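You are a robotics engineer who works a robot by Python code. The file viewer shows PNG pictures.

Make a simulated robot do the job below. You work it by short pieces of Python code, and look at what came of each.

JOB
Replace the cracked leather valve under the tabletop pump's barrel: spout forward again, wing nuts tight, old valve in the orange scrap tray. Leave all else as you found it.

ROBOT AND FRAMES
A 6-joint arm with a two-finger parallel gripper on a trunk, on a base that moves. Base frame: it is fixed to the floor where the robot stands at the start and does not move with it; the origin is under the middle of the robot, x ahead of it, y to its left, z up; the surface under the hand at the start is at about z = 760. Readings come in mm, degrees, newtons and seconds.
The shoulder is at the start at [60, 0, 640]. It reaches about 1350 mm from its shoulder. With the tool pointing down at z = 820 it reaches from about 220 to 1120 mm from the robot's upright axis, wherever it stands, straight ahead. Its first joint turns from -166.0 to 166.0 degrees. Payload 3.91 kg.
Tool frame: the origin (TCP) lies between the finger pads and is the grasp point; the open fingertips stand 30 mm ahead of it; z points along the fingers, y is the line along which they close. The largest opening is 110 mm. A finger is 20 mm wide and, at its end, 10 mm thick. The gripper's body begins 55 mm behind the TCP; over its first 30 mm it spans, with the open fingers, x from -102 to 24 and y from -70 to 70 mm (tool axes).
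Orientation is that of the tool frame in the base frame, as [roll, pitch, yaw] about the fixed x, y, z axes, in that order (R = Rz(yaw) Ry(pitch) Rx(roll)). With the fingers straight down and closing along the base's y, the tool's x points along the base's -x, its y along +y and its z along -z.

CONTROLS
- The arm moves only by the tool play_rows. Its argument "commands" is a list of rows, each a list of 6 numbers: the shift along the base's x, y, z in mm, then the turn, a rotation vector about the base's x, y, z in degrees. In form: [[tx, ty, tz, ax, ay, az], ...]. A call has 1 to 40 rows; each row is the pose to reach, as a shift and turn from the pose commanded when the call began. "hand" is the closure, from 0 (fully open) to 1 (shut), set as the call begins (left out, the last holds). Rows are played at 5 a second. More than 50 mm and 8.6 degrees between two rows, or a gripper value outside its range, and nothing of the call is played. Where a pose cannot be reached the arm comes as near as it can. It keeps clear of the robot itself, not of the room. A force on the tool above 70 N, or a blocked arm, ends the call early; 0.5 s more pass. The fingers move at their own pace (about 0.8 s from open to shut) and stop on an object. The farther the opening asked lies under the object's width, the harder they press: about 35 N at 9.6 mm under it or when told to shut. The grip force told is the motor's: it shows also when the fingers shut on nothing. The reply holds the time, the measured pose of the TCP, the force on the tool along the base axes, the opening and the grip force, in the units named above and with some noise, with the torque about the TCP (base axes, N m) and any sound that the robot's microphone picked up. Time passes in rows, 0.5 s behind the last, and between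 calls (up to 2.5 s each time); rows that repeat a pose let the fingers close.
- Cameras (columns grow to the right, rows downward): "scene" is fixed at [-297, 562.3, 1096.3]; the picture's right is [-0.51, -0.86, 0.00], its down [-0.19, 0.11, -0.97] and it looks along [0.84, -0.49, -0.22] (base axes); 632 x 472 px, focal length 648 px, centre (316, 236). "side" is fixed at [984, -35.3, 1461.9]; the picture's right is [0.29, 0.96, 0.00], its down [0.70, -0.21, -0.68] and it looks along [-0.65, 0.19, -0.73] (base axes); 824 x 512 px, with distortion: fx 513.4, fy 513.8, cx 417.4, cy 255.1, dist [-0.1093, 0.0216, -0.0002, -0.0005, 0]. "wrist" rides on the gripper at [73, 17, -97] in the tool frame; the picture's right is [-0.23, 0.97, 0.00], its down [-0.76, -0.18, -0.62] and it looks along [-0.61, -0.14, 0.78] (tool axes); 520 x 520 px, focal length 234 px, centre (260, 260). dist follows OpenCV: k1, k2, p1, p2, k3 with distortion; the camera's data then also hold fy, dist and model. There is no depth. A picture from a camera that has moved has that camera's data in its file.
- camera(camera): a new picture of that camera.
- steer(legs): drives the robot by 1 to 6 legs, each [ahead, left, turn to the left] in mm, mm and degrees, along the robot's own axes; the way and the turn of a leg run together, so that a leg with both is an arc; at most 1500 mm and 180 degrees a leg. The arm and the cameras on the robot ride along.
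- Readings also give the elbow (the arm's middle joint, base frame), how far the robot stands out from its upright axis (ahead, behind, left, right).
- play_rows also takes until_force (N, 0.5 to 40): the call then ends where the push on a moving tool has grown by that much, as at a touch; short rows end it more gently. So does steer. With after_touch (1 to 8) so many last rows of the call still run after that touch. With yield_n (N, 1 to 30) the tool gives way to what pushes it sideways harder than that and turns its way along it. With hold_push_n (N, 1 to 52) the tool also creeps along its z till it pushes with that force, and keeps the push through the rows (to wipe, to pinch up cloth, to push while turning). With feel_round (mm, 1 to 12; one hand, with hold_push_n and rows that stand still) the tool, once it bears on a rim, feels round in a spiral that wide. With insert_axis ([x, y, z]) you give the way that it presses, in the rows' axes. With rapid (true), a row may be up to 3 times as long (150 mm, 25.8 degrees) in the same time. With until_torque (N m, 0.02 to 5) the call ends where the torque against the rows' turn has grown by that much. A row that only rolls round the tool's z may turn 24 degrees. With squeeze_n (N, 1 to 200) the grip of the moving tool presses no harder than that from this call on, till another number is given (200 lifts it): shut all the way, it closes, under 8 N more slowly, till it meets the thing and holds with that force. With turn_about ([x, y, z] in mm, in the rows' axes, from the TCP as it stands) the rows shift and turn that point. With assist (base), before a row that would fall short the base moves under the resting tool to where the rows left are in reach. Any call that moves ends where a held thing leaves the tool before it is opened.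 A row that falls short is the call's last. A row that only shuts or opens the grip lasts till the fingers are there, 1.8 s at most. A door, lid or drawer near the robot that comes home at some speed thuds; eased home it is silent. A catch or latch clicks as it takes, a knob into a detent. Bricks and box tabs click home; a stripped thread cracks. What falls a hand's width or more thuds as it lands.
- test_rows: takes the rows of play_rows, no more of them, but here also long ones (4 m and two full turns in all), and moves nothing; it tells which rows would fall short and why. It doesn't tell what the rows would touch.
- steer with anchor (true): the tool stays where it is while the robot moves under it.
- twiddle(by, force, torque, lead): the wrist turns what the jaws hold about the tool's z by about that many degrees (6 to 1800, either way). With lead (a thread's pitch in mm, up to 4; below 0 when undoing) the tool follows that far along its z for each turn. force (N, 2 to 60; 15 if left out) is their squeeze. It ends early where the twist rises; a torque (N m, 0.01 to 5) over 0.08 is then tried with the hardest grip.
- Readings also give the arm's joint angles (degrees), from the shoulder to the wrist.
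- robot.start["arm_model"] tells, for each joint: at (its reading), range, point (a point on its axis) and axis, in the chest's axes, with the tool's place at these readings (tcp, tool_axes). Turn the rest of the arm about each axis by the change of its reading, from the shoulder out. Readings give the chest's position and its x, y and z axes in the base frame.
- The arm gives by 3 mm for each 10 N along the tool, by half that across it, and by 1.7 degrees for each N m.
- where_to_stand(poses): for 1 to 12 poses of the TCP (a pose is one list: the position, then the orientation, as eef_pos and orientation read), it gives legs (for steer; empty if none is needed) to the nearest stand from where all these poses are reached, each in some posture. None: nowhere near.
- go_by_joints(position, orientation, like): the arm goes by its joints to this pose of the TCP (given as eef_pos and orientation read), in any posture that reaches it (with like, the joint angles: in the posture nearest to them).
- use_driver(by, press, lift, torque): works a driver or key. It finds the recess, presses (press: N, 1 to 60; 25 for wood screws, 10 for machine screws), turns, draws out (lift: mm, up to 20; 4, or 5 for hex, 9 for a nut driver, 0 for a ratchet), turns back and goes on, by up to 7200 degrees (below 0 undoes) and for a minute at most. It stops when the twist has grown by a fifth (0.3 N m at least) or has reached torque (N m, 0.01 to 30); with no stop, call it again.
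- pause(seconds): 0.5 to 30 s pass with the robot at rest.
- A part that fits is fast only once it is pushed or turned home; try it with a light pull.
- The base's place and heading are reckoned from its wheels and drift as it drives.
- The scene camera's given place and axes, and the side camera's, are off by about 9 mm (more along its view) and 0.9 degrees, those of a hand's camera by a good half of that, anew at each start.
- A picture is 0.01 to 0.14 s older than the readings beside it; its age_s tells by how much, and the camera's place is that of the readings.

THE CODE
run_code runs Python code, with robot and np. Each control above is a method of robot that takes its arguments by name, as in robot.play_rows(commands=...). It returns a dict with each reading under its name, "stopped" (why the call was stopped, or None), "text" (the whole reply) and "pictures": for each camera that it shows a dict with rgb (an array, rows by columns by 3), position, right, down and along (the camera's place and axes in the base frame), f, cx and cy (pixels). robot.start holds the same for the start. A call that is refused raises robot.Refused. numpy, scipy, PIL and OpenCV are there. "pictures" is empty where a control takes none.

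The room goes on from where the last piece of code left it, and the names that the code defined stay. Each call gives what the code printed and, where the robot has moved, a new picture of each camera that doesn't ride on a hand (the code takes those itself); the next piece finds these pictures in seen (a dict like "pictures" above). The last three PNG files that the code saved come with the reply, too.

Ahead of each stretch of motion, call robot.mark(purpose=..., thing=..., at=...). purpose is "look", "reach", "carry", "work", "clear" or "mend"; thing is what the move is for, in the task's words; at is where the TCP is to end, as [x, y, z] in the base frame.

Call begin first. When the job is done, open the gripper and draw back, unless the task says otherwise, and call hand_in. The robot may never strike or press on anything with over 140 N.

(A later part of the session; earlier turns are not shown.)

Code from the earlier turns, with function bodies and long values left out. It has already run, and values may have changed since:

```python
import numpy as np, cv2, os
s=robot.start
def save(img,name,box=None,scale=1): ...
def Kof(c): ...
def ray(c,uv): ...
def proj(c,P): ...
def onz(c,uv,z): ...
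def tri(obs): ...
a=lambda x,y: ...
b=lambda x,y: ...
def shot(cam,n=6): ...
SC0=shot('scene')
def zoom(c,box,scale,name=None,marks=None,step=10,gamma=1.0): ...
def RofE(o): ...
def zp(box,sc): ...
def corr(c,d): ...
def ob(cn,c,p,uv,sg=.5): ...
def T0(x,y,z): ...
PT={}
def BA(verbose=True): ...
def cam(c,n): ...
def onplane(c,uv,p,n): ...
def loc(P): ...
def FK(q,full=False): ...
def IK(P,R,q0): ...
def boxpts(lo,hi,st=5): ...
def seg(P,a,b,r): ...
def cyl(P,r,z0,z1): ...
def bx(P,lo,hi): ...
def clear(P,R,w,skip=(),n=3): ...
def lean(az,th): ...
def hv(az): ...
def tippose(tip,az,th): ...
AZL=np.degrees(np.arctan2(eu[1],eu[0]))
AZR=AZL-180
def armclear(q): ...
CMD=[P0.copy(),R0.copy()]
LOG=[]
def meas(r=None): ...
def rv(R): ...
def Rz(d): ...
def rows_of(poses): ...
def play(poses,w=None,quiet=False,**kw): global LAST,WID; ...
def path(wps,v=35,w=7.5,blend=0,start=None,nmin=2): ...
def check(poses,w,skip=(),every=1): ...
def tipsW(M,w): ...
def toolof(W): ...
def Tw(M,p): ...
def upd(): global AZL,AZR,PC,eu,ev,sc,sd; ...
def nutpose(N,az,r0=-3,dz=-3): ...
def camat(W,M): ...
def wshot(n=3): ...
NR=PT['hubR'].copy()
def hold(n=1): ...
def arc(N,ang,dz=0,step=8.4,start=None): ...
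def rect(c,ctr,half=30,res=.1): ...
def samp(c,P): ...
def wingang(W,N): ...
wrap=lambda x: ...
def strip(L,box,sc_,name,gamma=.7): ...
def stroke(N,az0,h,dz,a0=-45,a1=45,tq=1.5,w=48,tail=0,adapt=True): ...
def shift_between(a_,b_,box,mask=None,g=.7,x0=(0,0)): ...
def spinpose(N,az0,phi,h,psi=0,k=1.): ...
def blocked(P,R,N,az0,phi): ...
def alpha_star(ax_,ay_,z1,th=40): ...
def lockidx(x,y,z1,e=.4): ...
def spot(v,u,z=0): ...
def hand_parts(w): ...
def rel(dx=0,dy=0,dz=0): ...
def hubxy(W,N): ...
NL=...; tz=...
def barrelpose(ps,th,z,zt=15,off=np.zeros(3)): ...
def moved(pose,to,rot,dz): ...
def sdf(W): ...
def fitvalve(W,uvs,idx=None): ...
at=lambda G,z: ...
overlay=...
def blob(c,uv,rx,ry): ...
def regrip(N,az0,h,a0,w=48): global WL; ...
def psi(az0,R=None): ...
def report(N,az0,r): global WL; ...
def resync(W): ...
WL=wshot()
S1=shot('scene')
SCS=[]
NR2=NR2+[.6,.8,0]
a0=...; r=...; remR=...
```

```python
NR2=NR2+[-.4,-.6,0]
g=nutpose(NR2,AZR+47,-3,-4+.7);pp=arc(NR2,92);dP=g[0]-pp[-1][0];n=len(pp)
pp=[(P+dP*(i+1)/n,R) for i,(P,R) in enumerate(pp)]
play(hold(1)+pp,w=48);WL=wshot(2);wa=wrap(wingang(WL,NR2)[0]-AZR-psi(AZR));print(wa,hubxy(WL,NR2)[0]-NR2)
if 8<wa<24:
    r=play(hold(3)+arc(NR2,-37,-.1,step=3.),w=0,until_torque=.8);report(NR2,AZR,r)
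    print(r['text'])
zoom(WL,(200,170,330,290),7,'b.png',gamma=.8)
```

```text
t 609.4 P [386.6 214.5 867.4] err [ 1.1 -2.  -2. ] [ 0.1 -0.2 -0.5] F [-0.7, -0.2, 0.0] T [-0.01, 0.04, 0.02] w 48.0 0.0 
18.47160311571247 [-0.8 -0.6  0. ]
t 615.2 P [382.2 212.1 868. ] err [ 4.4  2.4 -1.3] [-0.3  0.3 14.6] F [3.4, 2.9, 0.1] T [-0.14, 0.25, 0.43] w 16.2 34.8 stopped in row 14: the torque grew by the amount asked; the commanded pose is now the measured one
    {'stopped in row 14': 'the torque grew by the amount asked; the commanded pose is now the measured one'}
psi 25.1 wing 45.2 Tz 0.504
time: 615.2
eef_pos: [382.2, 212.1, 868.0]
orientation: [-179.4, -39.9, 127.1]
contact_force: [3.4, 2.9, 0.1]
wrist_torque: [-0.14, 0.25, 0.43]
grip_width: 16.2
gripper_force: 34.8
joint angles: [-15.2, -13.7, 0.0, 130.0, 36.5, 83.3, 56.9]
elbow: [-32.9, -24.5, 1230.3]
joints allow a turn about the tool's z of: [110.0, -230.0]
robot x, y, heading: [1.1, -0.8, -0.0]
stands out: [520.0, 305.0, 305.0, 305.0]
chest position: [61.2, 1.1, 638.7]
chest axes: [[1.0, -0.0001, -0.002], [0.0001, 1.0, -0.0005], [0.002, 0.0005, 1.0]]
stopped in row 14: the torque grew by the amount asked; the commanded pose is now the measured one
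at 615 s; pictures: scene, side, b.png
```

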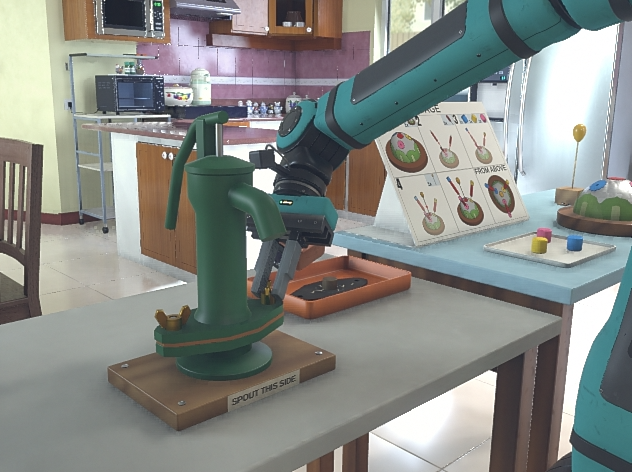

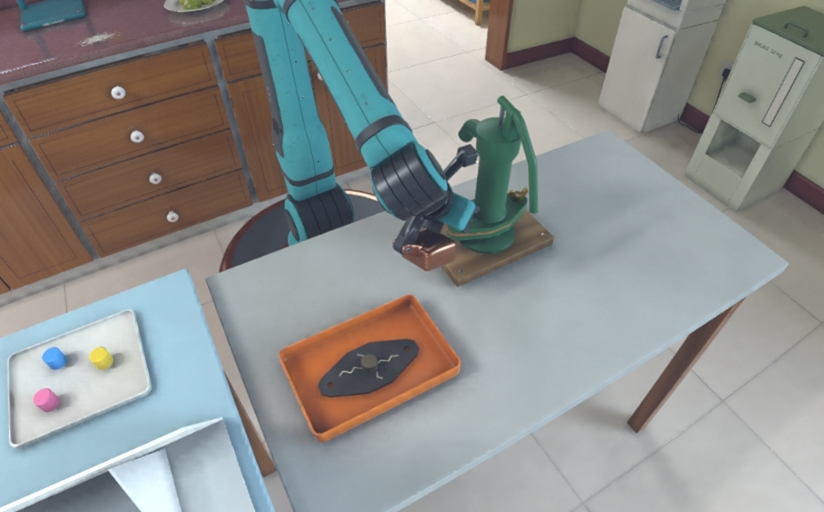

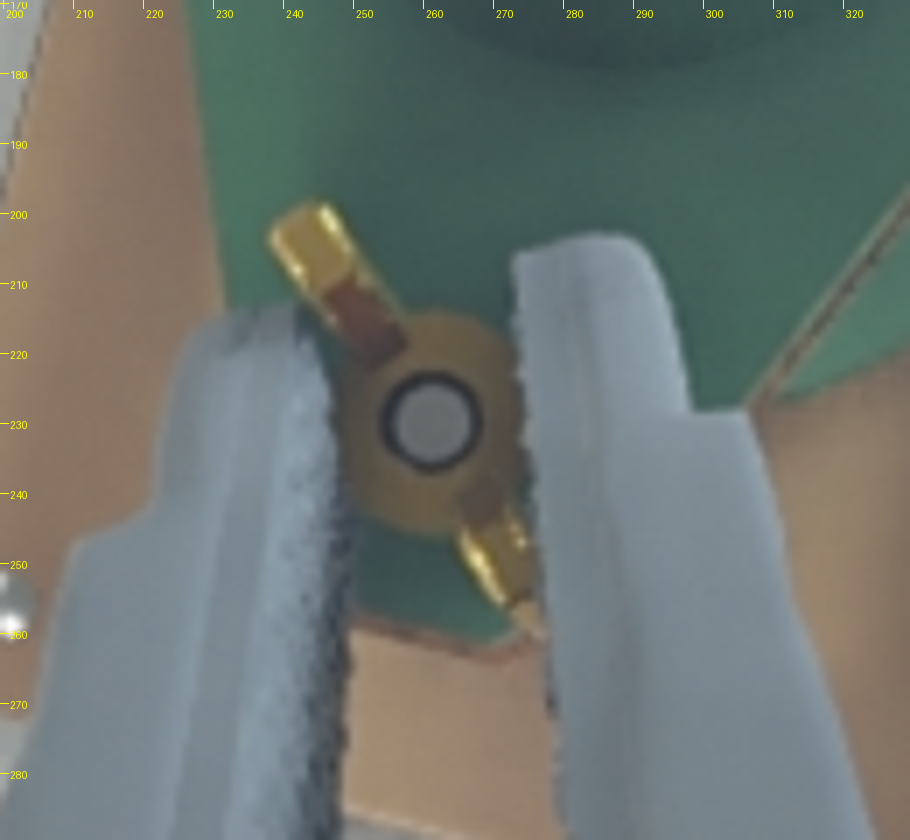

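```python
Nc=hubxy(WL,NR2)[0];print(Nc-NR2)
r=play(arc(Nc,-16,0,step=3));report(Nc,AZR,r)
print(r['text'])
zoom(WL,(200,170,330,290),7,'b.png',gamma=.8)
print([ (l['time'],k,v) for l in LOG for k,v in l.items() if k not in s and k!='mean force'])
```

```text
[ 1.2 -0.8  0. ]
t 617.0 P [378.7 209.7 867.2] err [ 0.1 -0.2 -0.8] [ 0.4 -0.4  1.3] F [4.2, 3.8, 1.0] T [-0.05, -0.07, 1.07] w 18.4 34.5 
psi 9.1 wing 36.0 Tz 1.152
time: 617.0
eef_pos: [378.7, 209.7, 867.2]
orientation: [180.0, -40.1, 112.8]
contact_force: [4.2, 3.8, 1.0]
wrist_torque: [-0.05, -0.07, 1.07]
grip_width: 18.4
gripper_force: 34.5
joint angles: [-13.5, -17.5, 0.0, 132.9, 40.8, 76.5, 66.4]
elbow: [-68.9, -31.4, 1220.9]
joints allow a turn about the tool's z of: [100.0, -240.0]
robot x, y, heading: [1.1, -0.8, -0.0]
stands out: [489.0, 305.0, 305.0, 305.0]
chest position: [61.0, 1.1, 638.8]
chest axes: [[1.0, 0.0, -0.0016], [0.0, 1.0, -0.0004], [0.0016, 0.0004, 1.0]]
[(457.9, 'stopped in row 19', 'the torque grew by the amount asked; the commanded pose is now the measured one'), (615.2, 'stopped in row 14', 'the torque grew by the amount asked; the commanded pose is now the measured one')]
at 617 s; pictures: scene, side, b.png
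```

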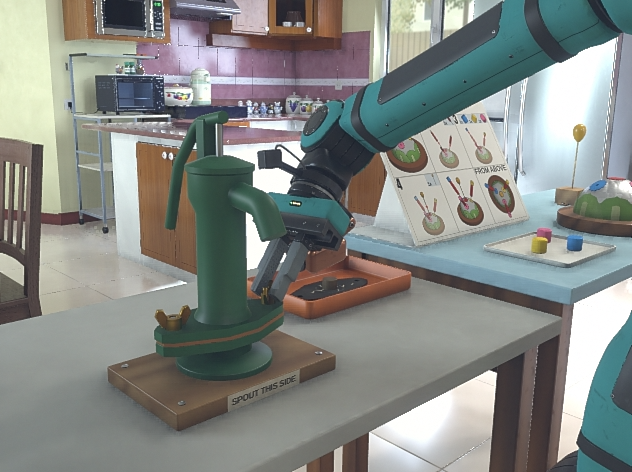

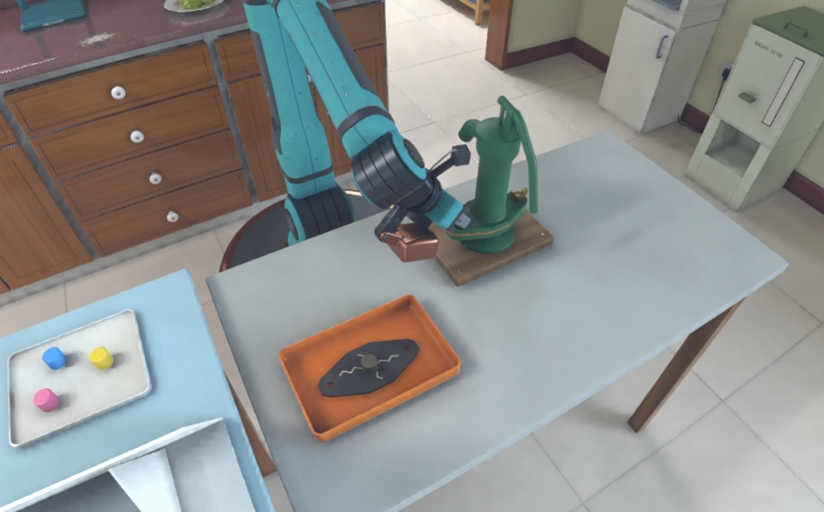

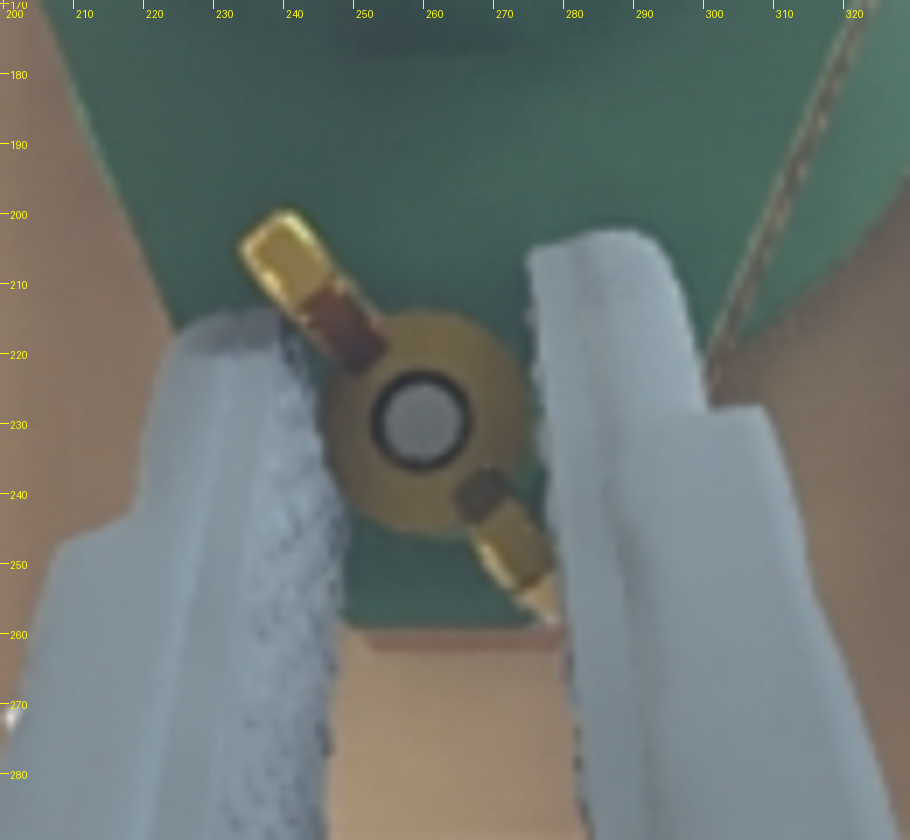

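```python
robot.mark(purpose='clear',thing="right wing nut",at=(CMD[0]+25*hv(AZR)+[0,0,40]).tolist())
r=play(hold(1),w=46)
WRf=wshot();resync(WRf);WRf=camat(WRf,CMD);print('wing',wrap(wingang(WRf,NR)[0]-AZR),hubxy(WRf,NR)[0]-NR)
GL=nutpose(NL,AZL-31,-3,-3.7)
wps=[(CMD[0]+25*hv(AZR)+[0,0,38],CMD[1]),tippose(spot(5,-140,970),AZR+22,33),tippose(spot(0,-100,1092),AZR+55,20),tippose(spot(0,0,1120),AZR+85,15),tippose(spot(0,100,1092),AZR+115,20),tippose(spot(15,140,970),AZL-38,33),(GL[0]+[0,0,50]+24*hv(AZL-20),GL[1])]
pp=path(wps,v=40,w=8,blend=1.1)+[(GL[0]+[0,0,30]+14*hv(AZL-20),GL[1]),(GL[0]+[0,0,20]+8*hv(AZL-20),GL[1])];ok=check(pp[1:],46)
if ok and ok>10:
    robot.mark(purpose='reach',thing="left wing nut",at=GL[0].tolist())
    play(pp)
    WL=wshot();resync(WL);WL=camat(WL,CMD);hb2=hubxy(WL,NL);wl=wrap(wingang(WL,hb2[0])[0]-AZL);print(hb2,wl)
    zoom(WL,(160,100,380,300),4,'b.png',marks=proj(cam(WL,'wrist'),[NL,hb2[0],PT['scrFL']]),gamma=.8)
    S1=shot('scene');zoom(S1,(145,270,295,390),8,'a.png',gamma=.75)
```

```text
t 618.2 P [378.4 209.4 867.3] err [-0.2 -0.5 -0.7] [0.2 0.1 1.5] F [-0.3, 0.1, -0.3] T [0.01, 0.03, 0.0] w 45.9 0.0 
    {'mean force': [1.47, 0.46, -0.2]}
resync [0.3 0.4 0.5] [0.2 0.1 1.4]
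wing 37.789976772156365 [-0.6 -0.3  0. ]
24 rows ok [-56.7   3.4 110.9 -10.  104.5 -14.3] [(22.9, 'fingers', 'flange', 23), (25.4, 'fingers', 'barrel', 23), (36.9, 'fingers', 'base', 23), (42.2, 'fingers', 'handle', 12)]
t 623.8 P [348.6 376.6 887.2] err [-0.4  0.4 -2.7] [ 0.2  0.4 -2.1] F [0.2, 0.3, 1.0] T [0.01, -0.01, -0.01] w 45.9 0.0 
resync [ 0.   1.  -0.4] [ 0.2  0.4 -2.1]
(array([343.1, 353.6, 850.6]), np.float64(8.87), np.float64(36.2)) -13.889902750971743
at 624 s; pictures: scene, side, b.png, a.png
```

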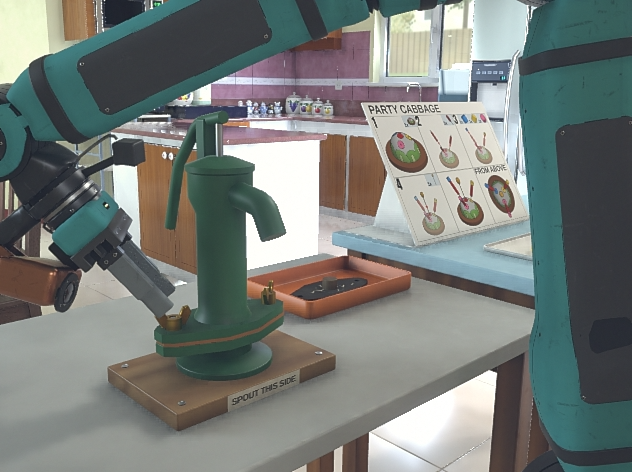

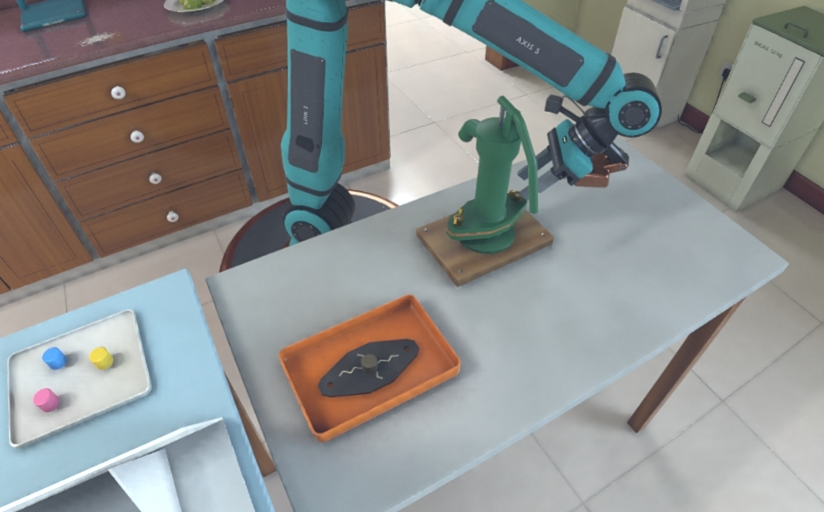

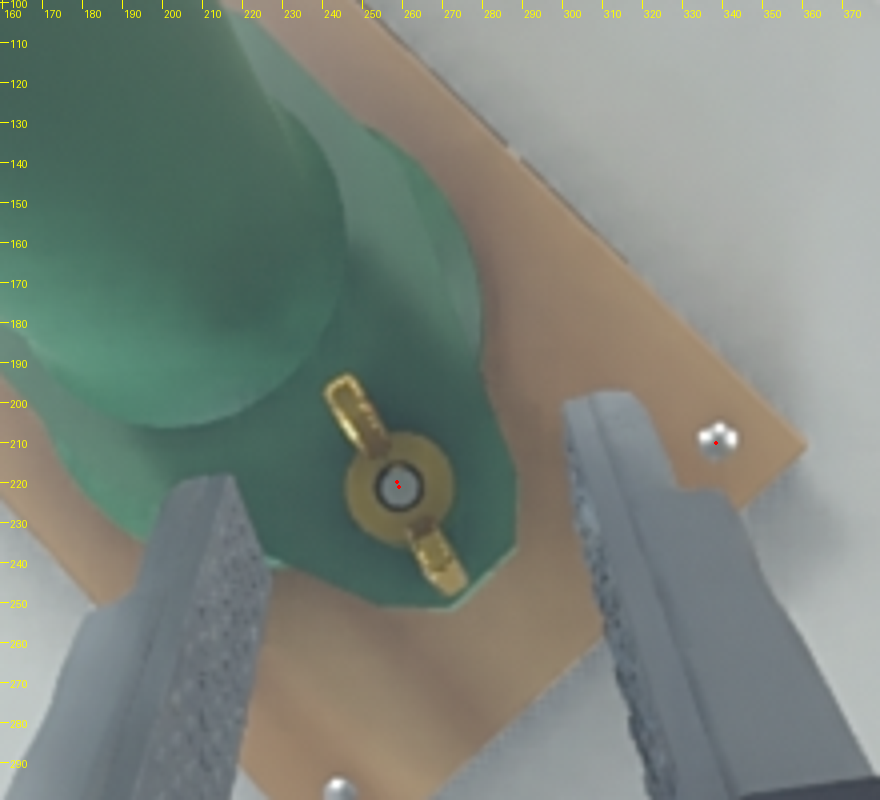

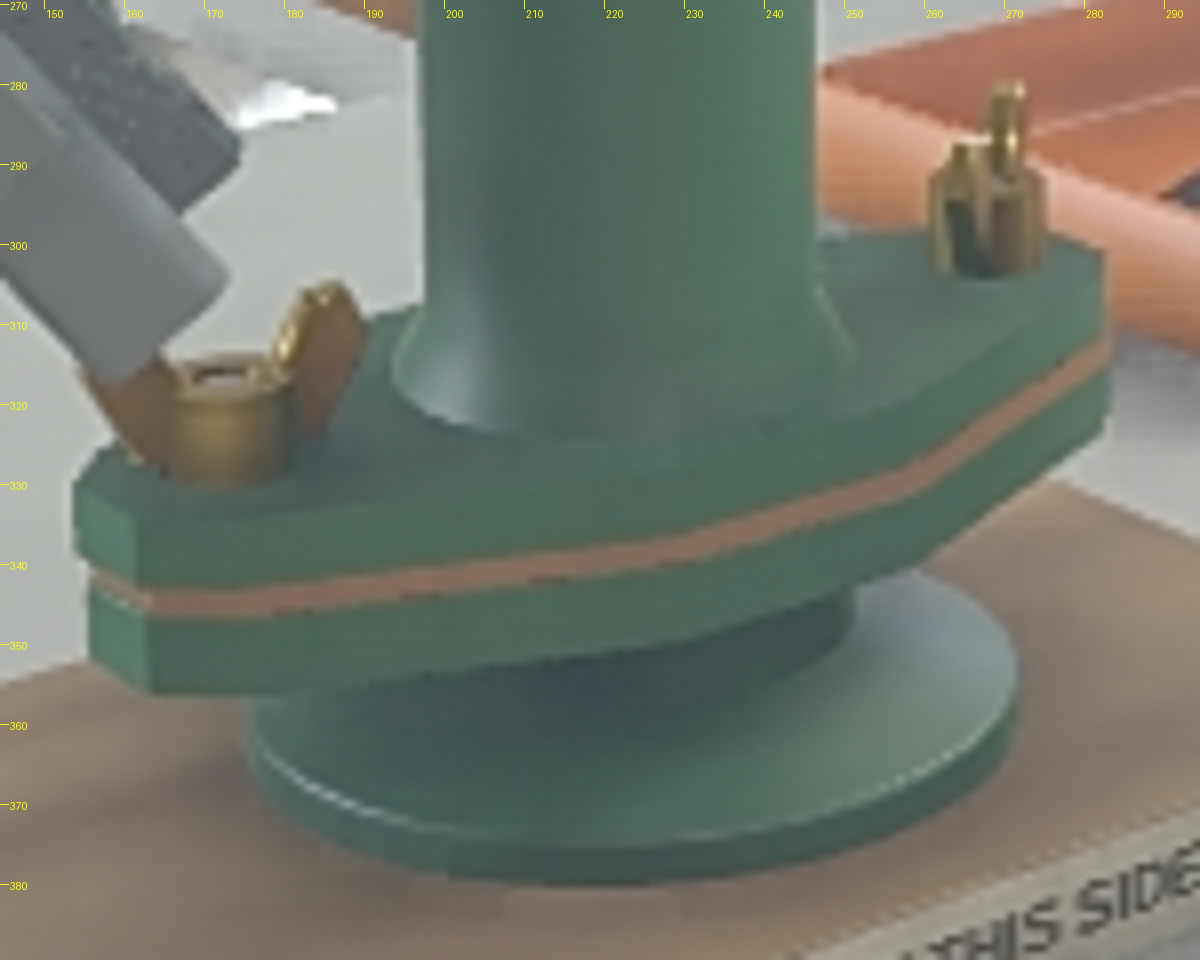

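```python
Nc=hb2[0].copy();GL=nutpose(Nc,AZL+wl-17,-3,-3.7)
play([(GL[0]+[0,0,13]+4*hv(AZL-20),GL[1]),at(GL,4),GL])
WL=wshot(2);h_=hubxy(WL,Nc)[0];print(h_-Nc);Nc=(Nc+h_)/2
robot.mark(purpose='work',thing="left wing nut",at=nutpose(Nc,AZL-45,-3,-3.7)[0].tolist())
r=play(hold(3)+arc(Nc,-11,0,step=2.5),w=0);report(Nc,AZL,r)
print(r['text'])
zoom(WL,(200,170,330,290),7,'b.png',gamma=.8)
```

```text
t 625.3 P [348.5 368.2 869.6] err [ 0.4 -0.9 -0.3] [-0.  -0.1 -0. ] F [-0.1, 0.1, 0.2] T [0.01, -0.01, -0.02] w 45.9 0.1 
[-0.3  0.2  0. ]
t 628.1 P [348.6 366.8 870.4] err [-2.3 -1.   0.5] [ 0.1 -0.2  2.2] F [-5.2, 2.0, 1.3] T [0.1, -0.16, 0.93] w 17.3 34.6 
psi -41.9 wing -15.0 Tz 1.019
time: 628.1
eef_pos: [348.6, 366.8, 870.4]
orientation: [-179.8, -39.8, -116.9]
contact_force: [-5.2, 2.0, 1.3]
wrist_torque: [0.1, -0.16, 0.93]
grip_width: 17.3
gripper_force: 34.6
joint angles: [-54.2, 3.5, 0.0, 112.7, -5.8, 103.1, -8.0]
elbow: [106.8, 63.4, 1228.4]
joints allow a turn about the tool's z of: [160.0, -150.0]
robot x, y, heading: [1.1, -0.8, -0.0]
stands out: [474.0, 305.0, 554.0, 305.0]
chest position: [61.0, 0.4, 639.8]
chest axes: [[1.0, 0.0002, -0.0018], [-0.0002, 1.0, -0.0019], [0.0018, 0.0019, 1.0]]
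at 628 s; pictures: scene, side, b.png
```

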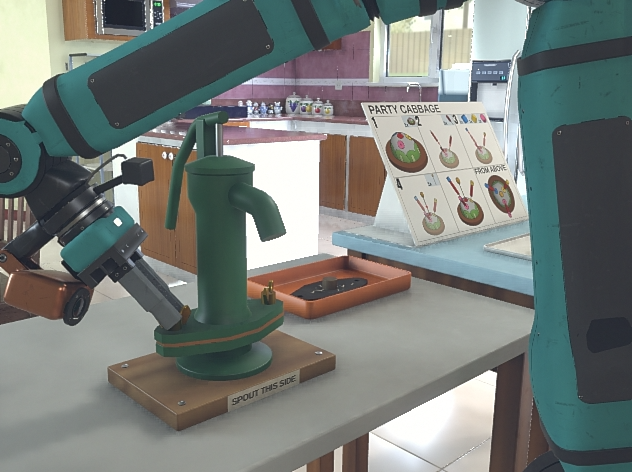

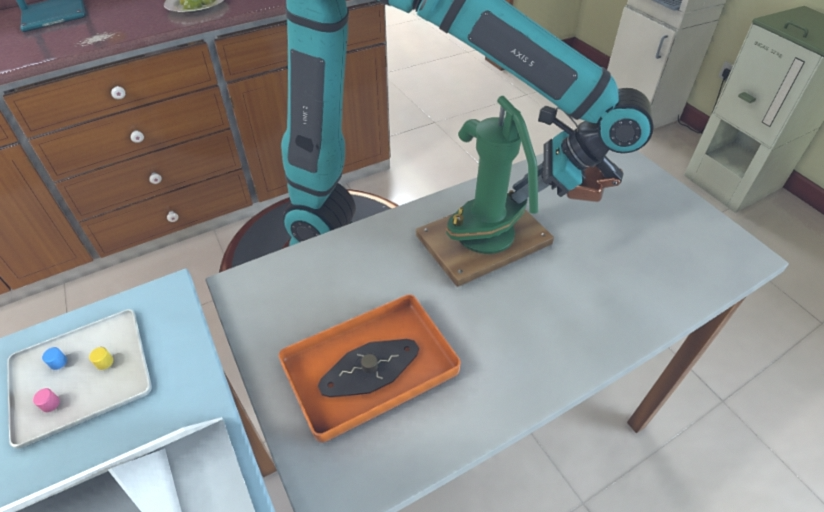

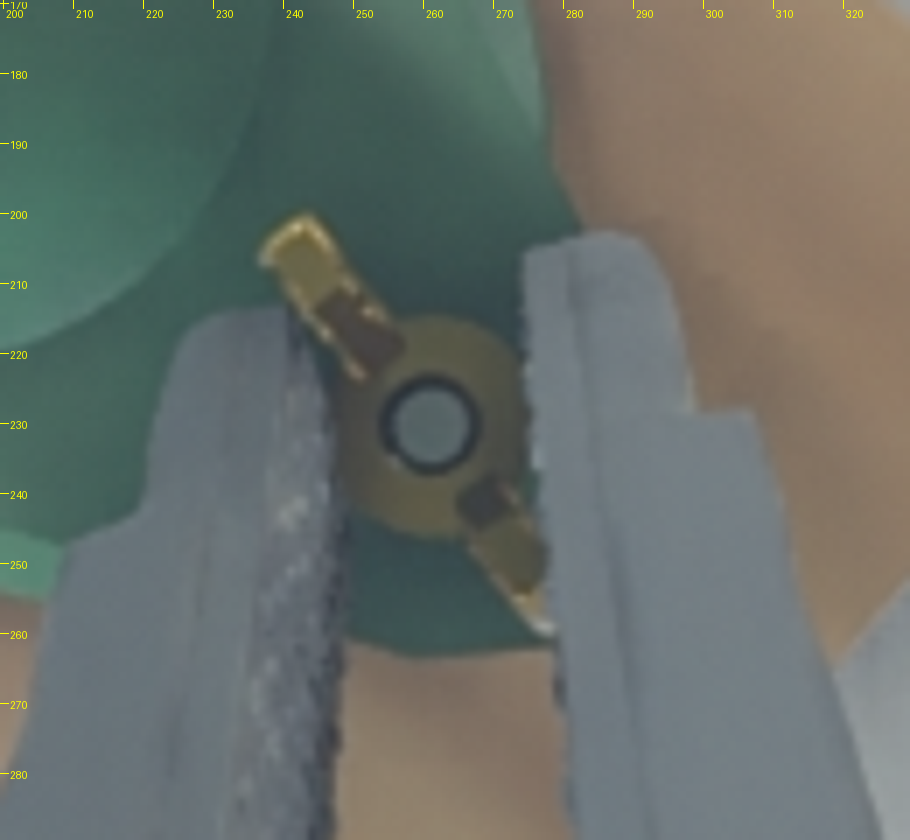

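```python
end=tippose(spot(0,215,1010),AZL-15,25)
robot.mark(purpose='clear',thing="left wing nut",at=end[0].tolist())
p1=hold(1)+path([(CMD[0]+30*hv(AZL-15)+[0,0,36],CMD[1])],v=20)
p2=path([end],v=35,start=p1[-1])
o1=check(p1[2:],48);o2=check(p2,110)
if o1 and o2 and o1>3 and o2>8:
    play(p1,w=48);play(p2,w=110)
    SF=shot('scene');DF=shot('side');WF=wshot()
    zoom(SF,(90,90,430,440),3,'a.png',step=40,gamma=.85)
    zoom(DF,(260,80,660,450),3,'b.png',step=40,gamma=.85)
    overlay(SC0,SF,(0,80,632,472),2,'c.png',k=1200)
```

```text
3 rows ok [-55.3   5.2 107.1  -3.8 107.6  -5.5] [(20.9, 'fingers', 'flange', 0), (27.0, 'fingers', 'barrel', 0), (34.9, 'fingers', 'base', 0), (35.2, 'forearm', 'handle', 0)]
7 rows ok [-67.1   5.1  90.1  -9.1 108.1 -21.9] [(46.5, 'fingers', 'barrel', 0), (50.0, 'fingers', 'flange', 0), (60.4, 'forearm', 'handle', 0), (63.8, 'fingers', 'base', 0)]
t 630.7 P [351.7 396.2 905.2] err [-0.3 -1.6 -0.7] [0.  0.1 0.2] F [0.5, 0.5, 0.2] T [0.0, 0.0, -0.02] w 47.7 0.1 
t 632.6 P [ 310.8  509.4 1035.7] err [ 0.4 -1.6 -1.5] [ 0.  -0.   0.3] F [0.7, 0.3, 0.2] T [0.02, 0.0, -0.01] w 109.5 0.1
at 633 s; pictures: scene, side, a.png, b.png, c.png
```

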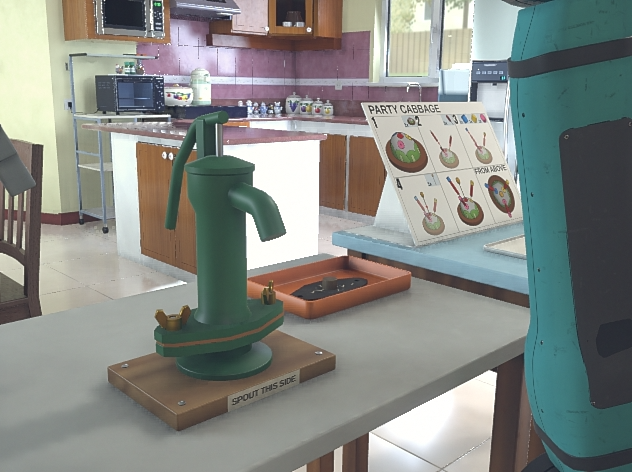

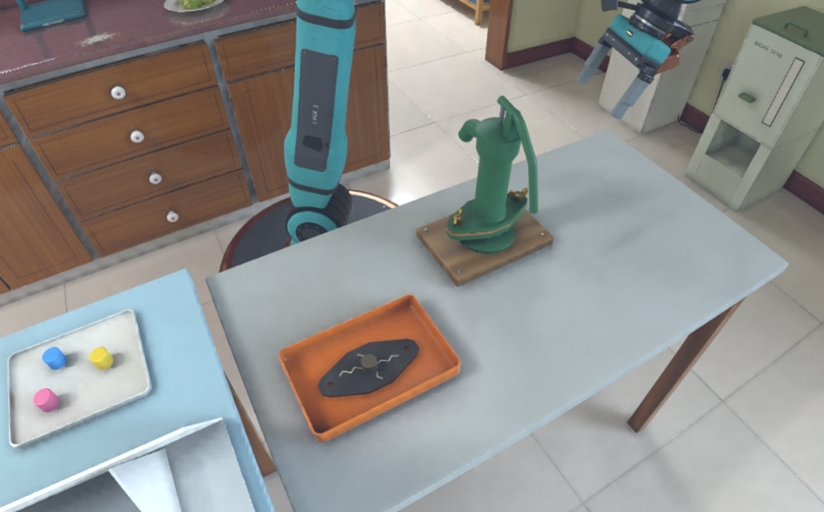

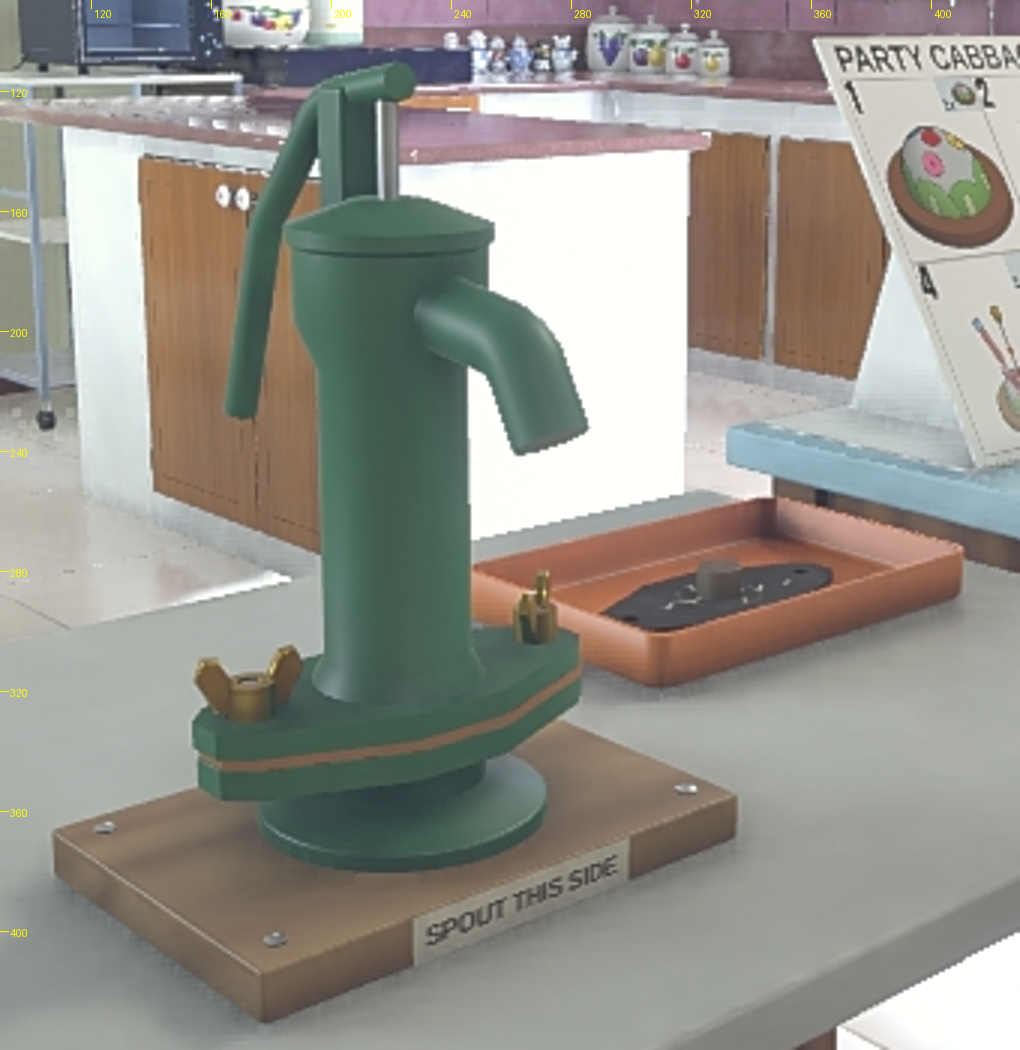

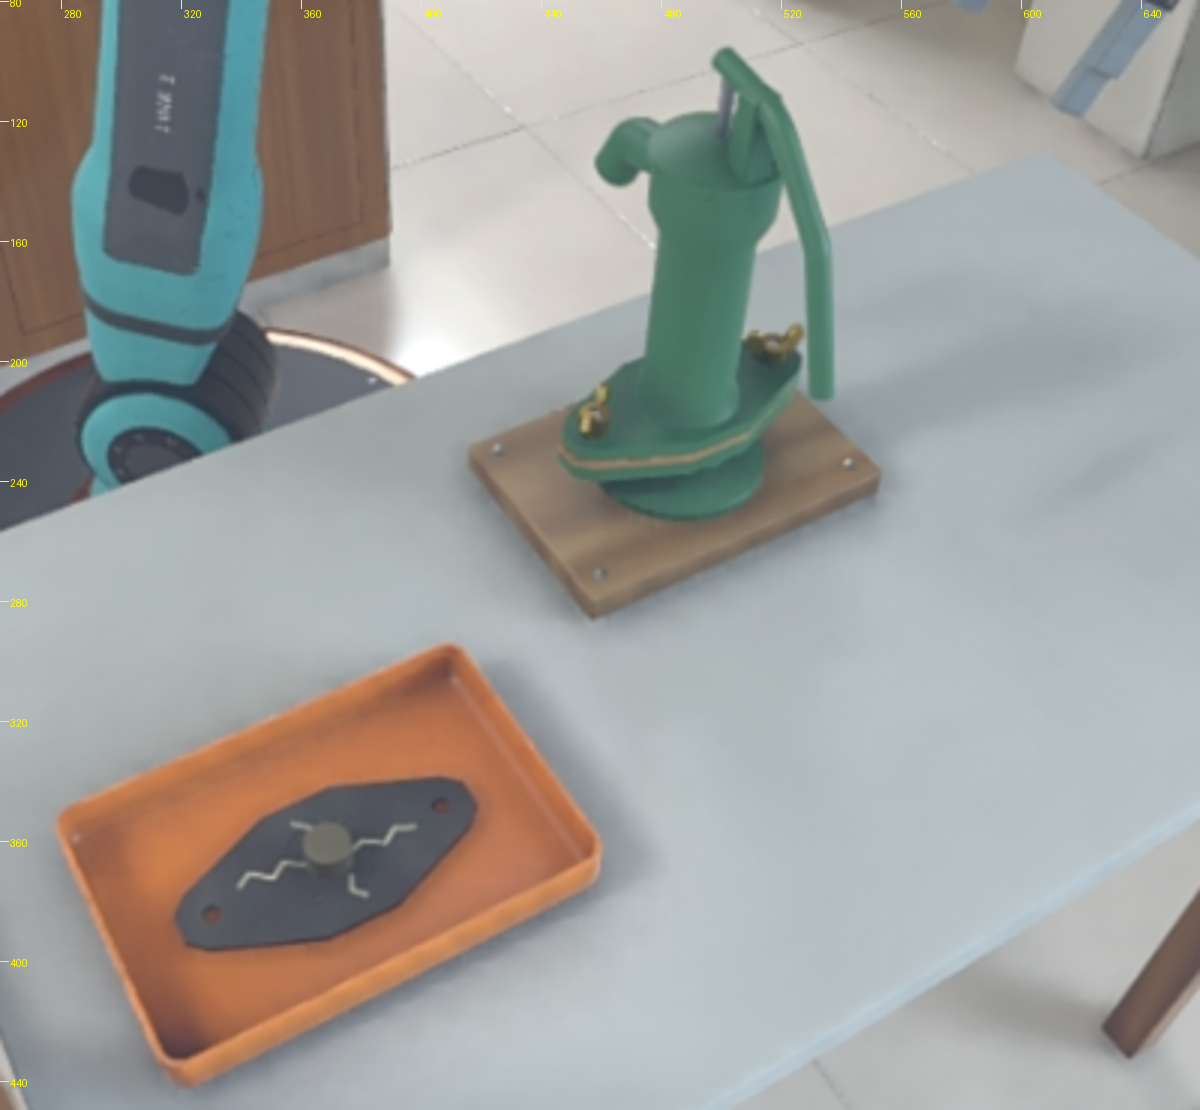

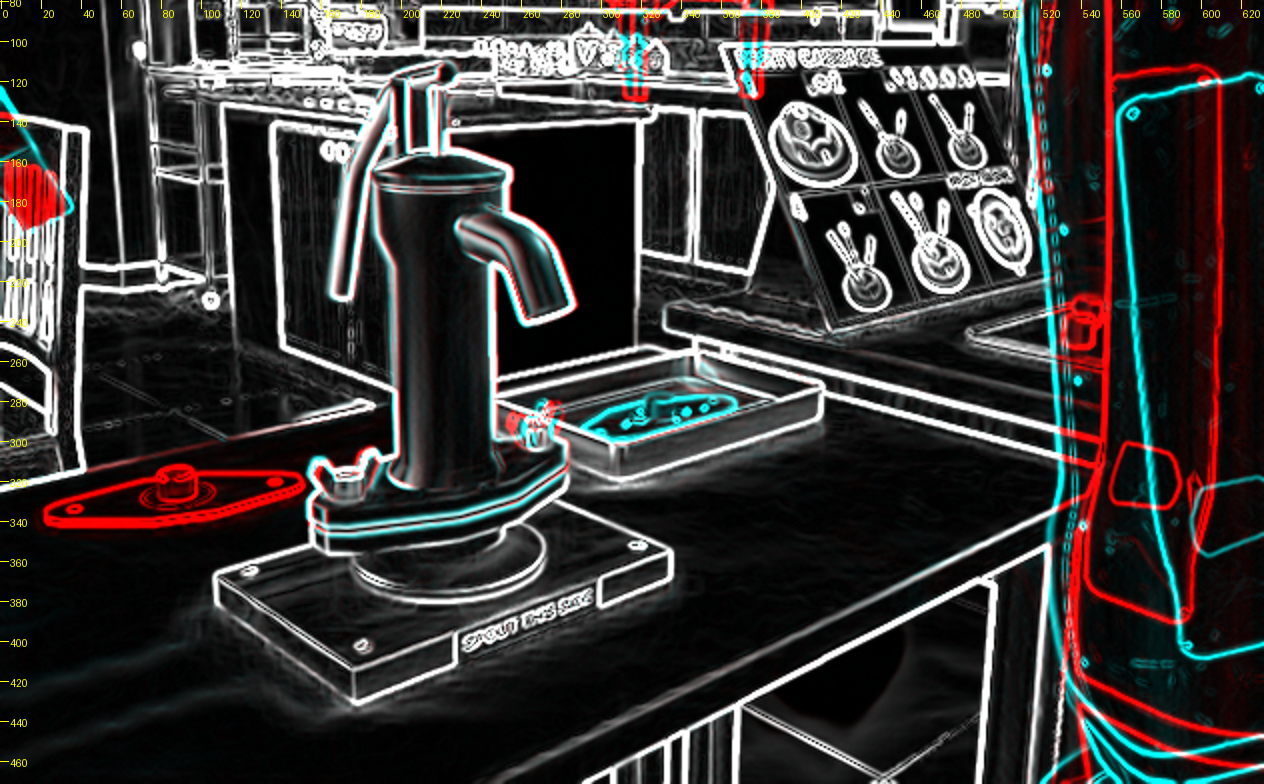

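Request:
hand_in()

```text
Handed in.
```

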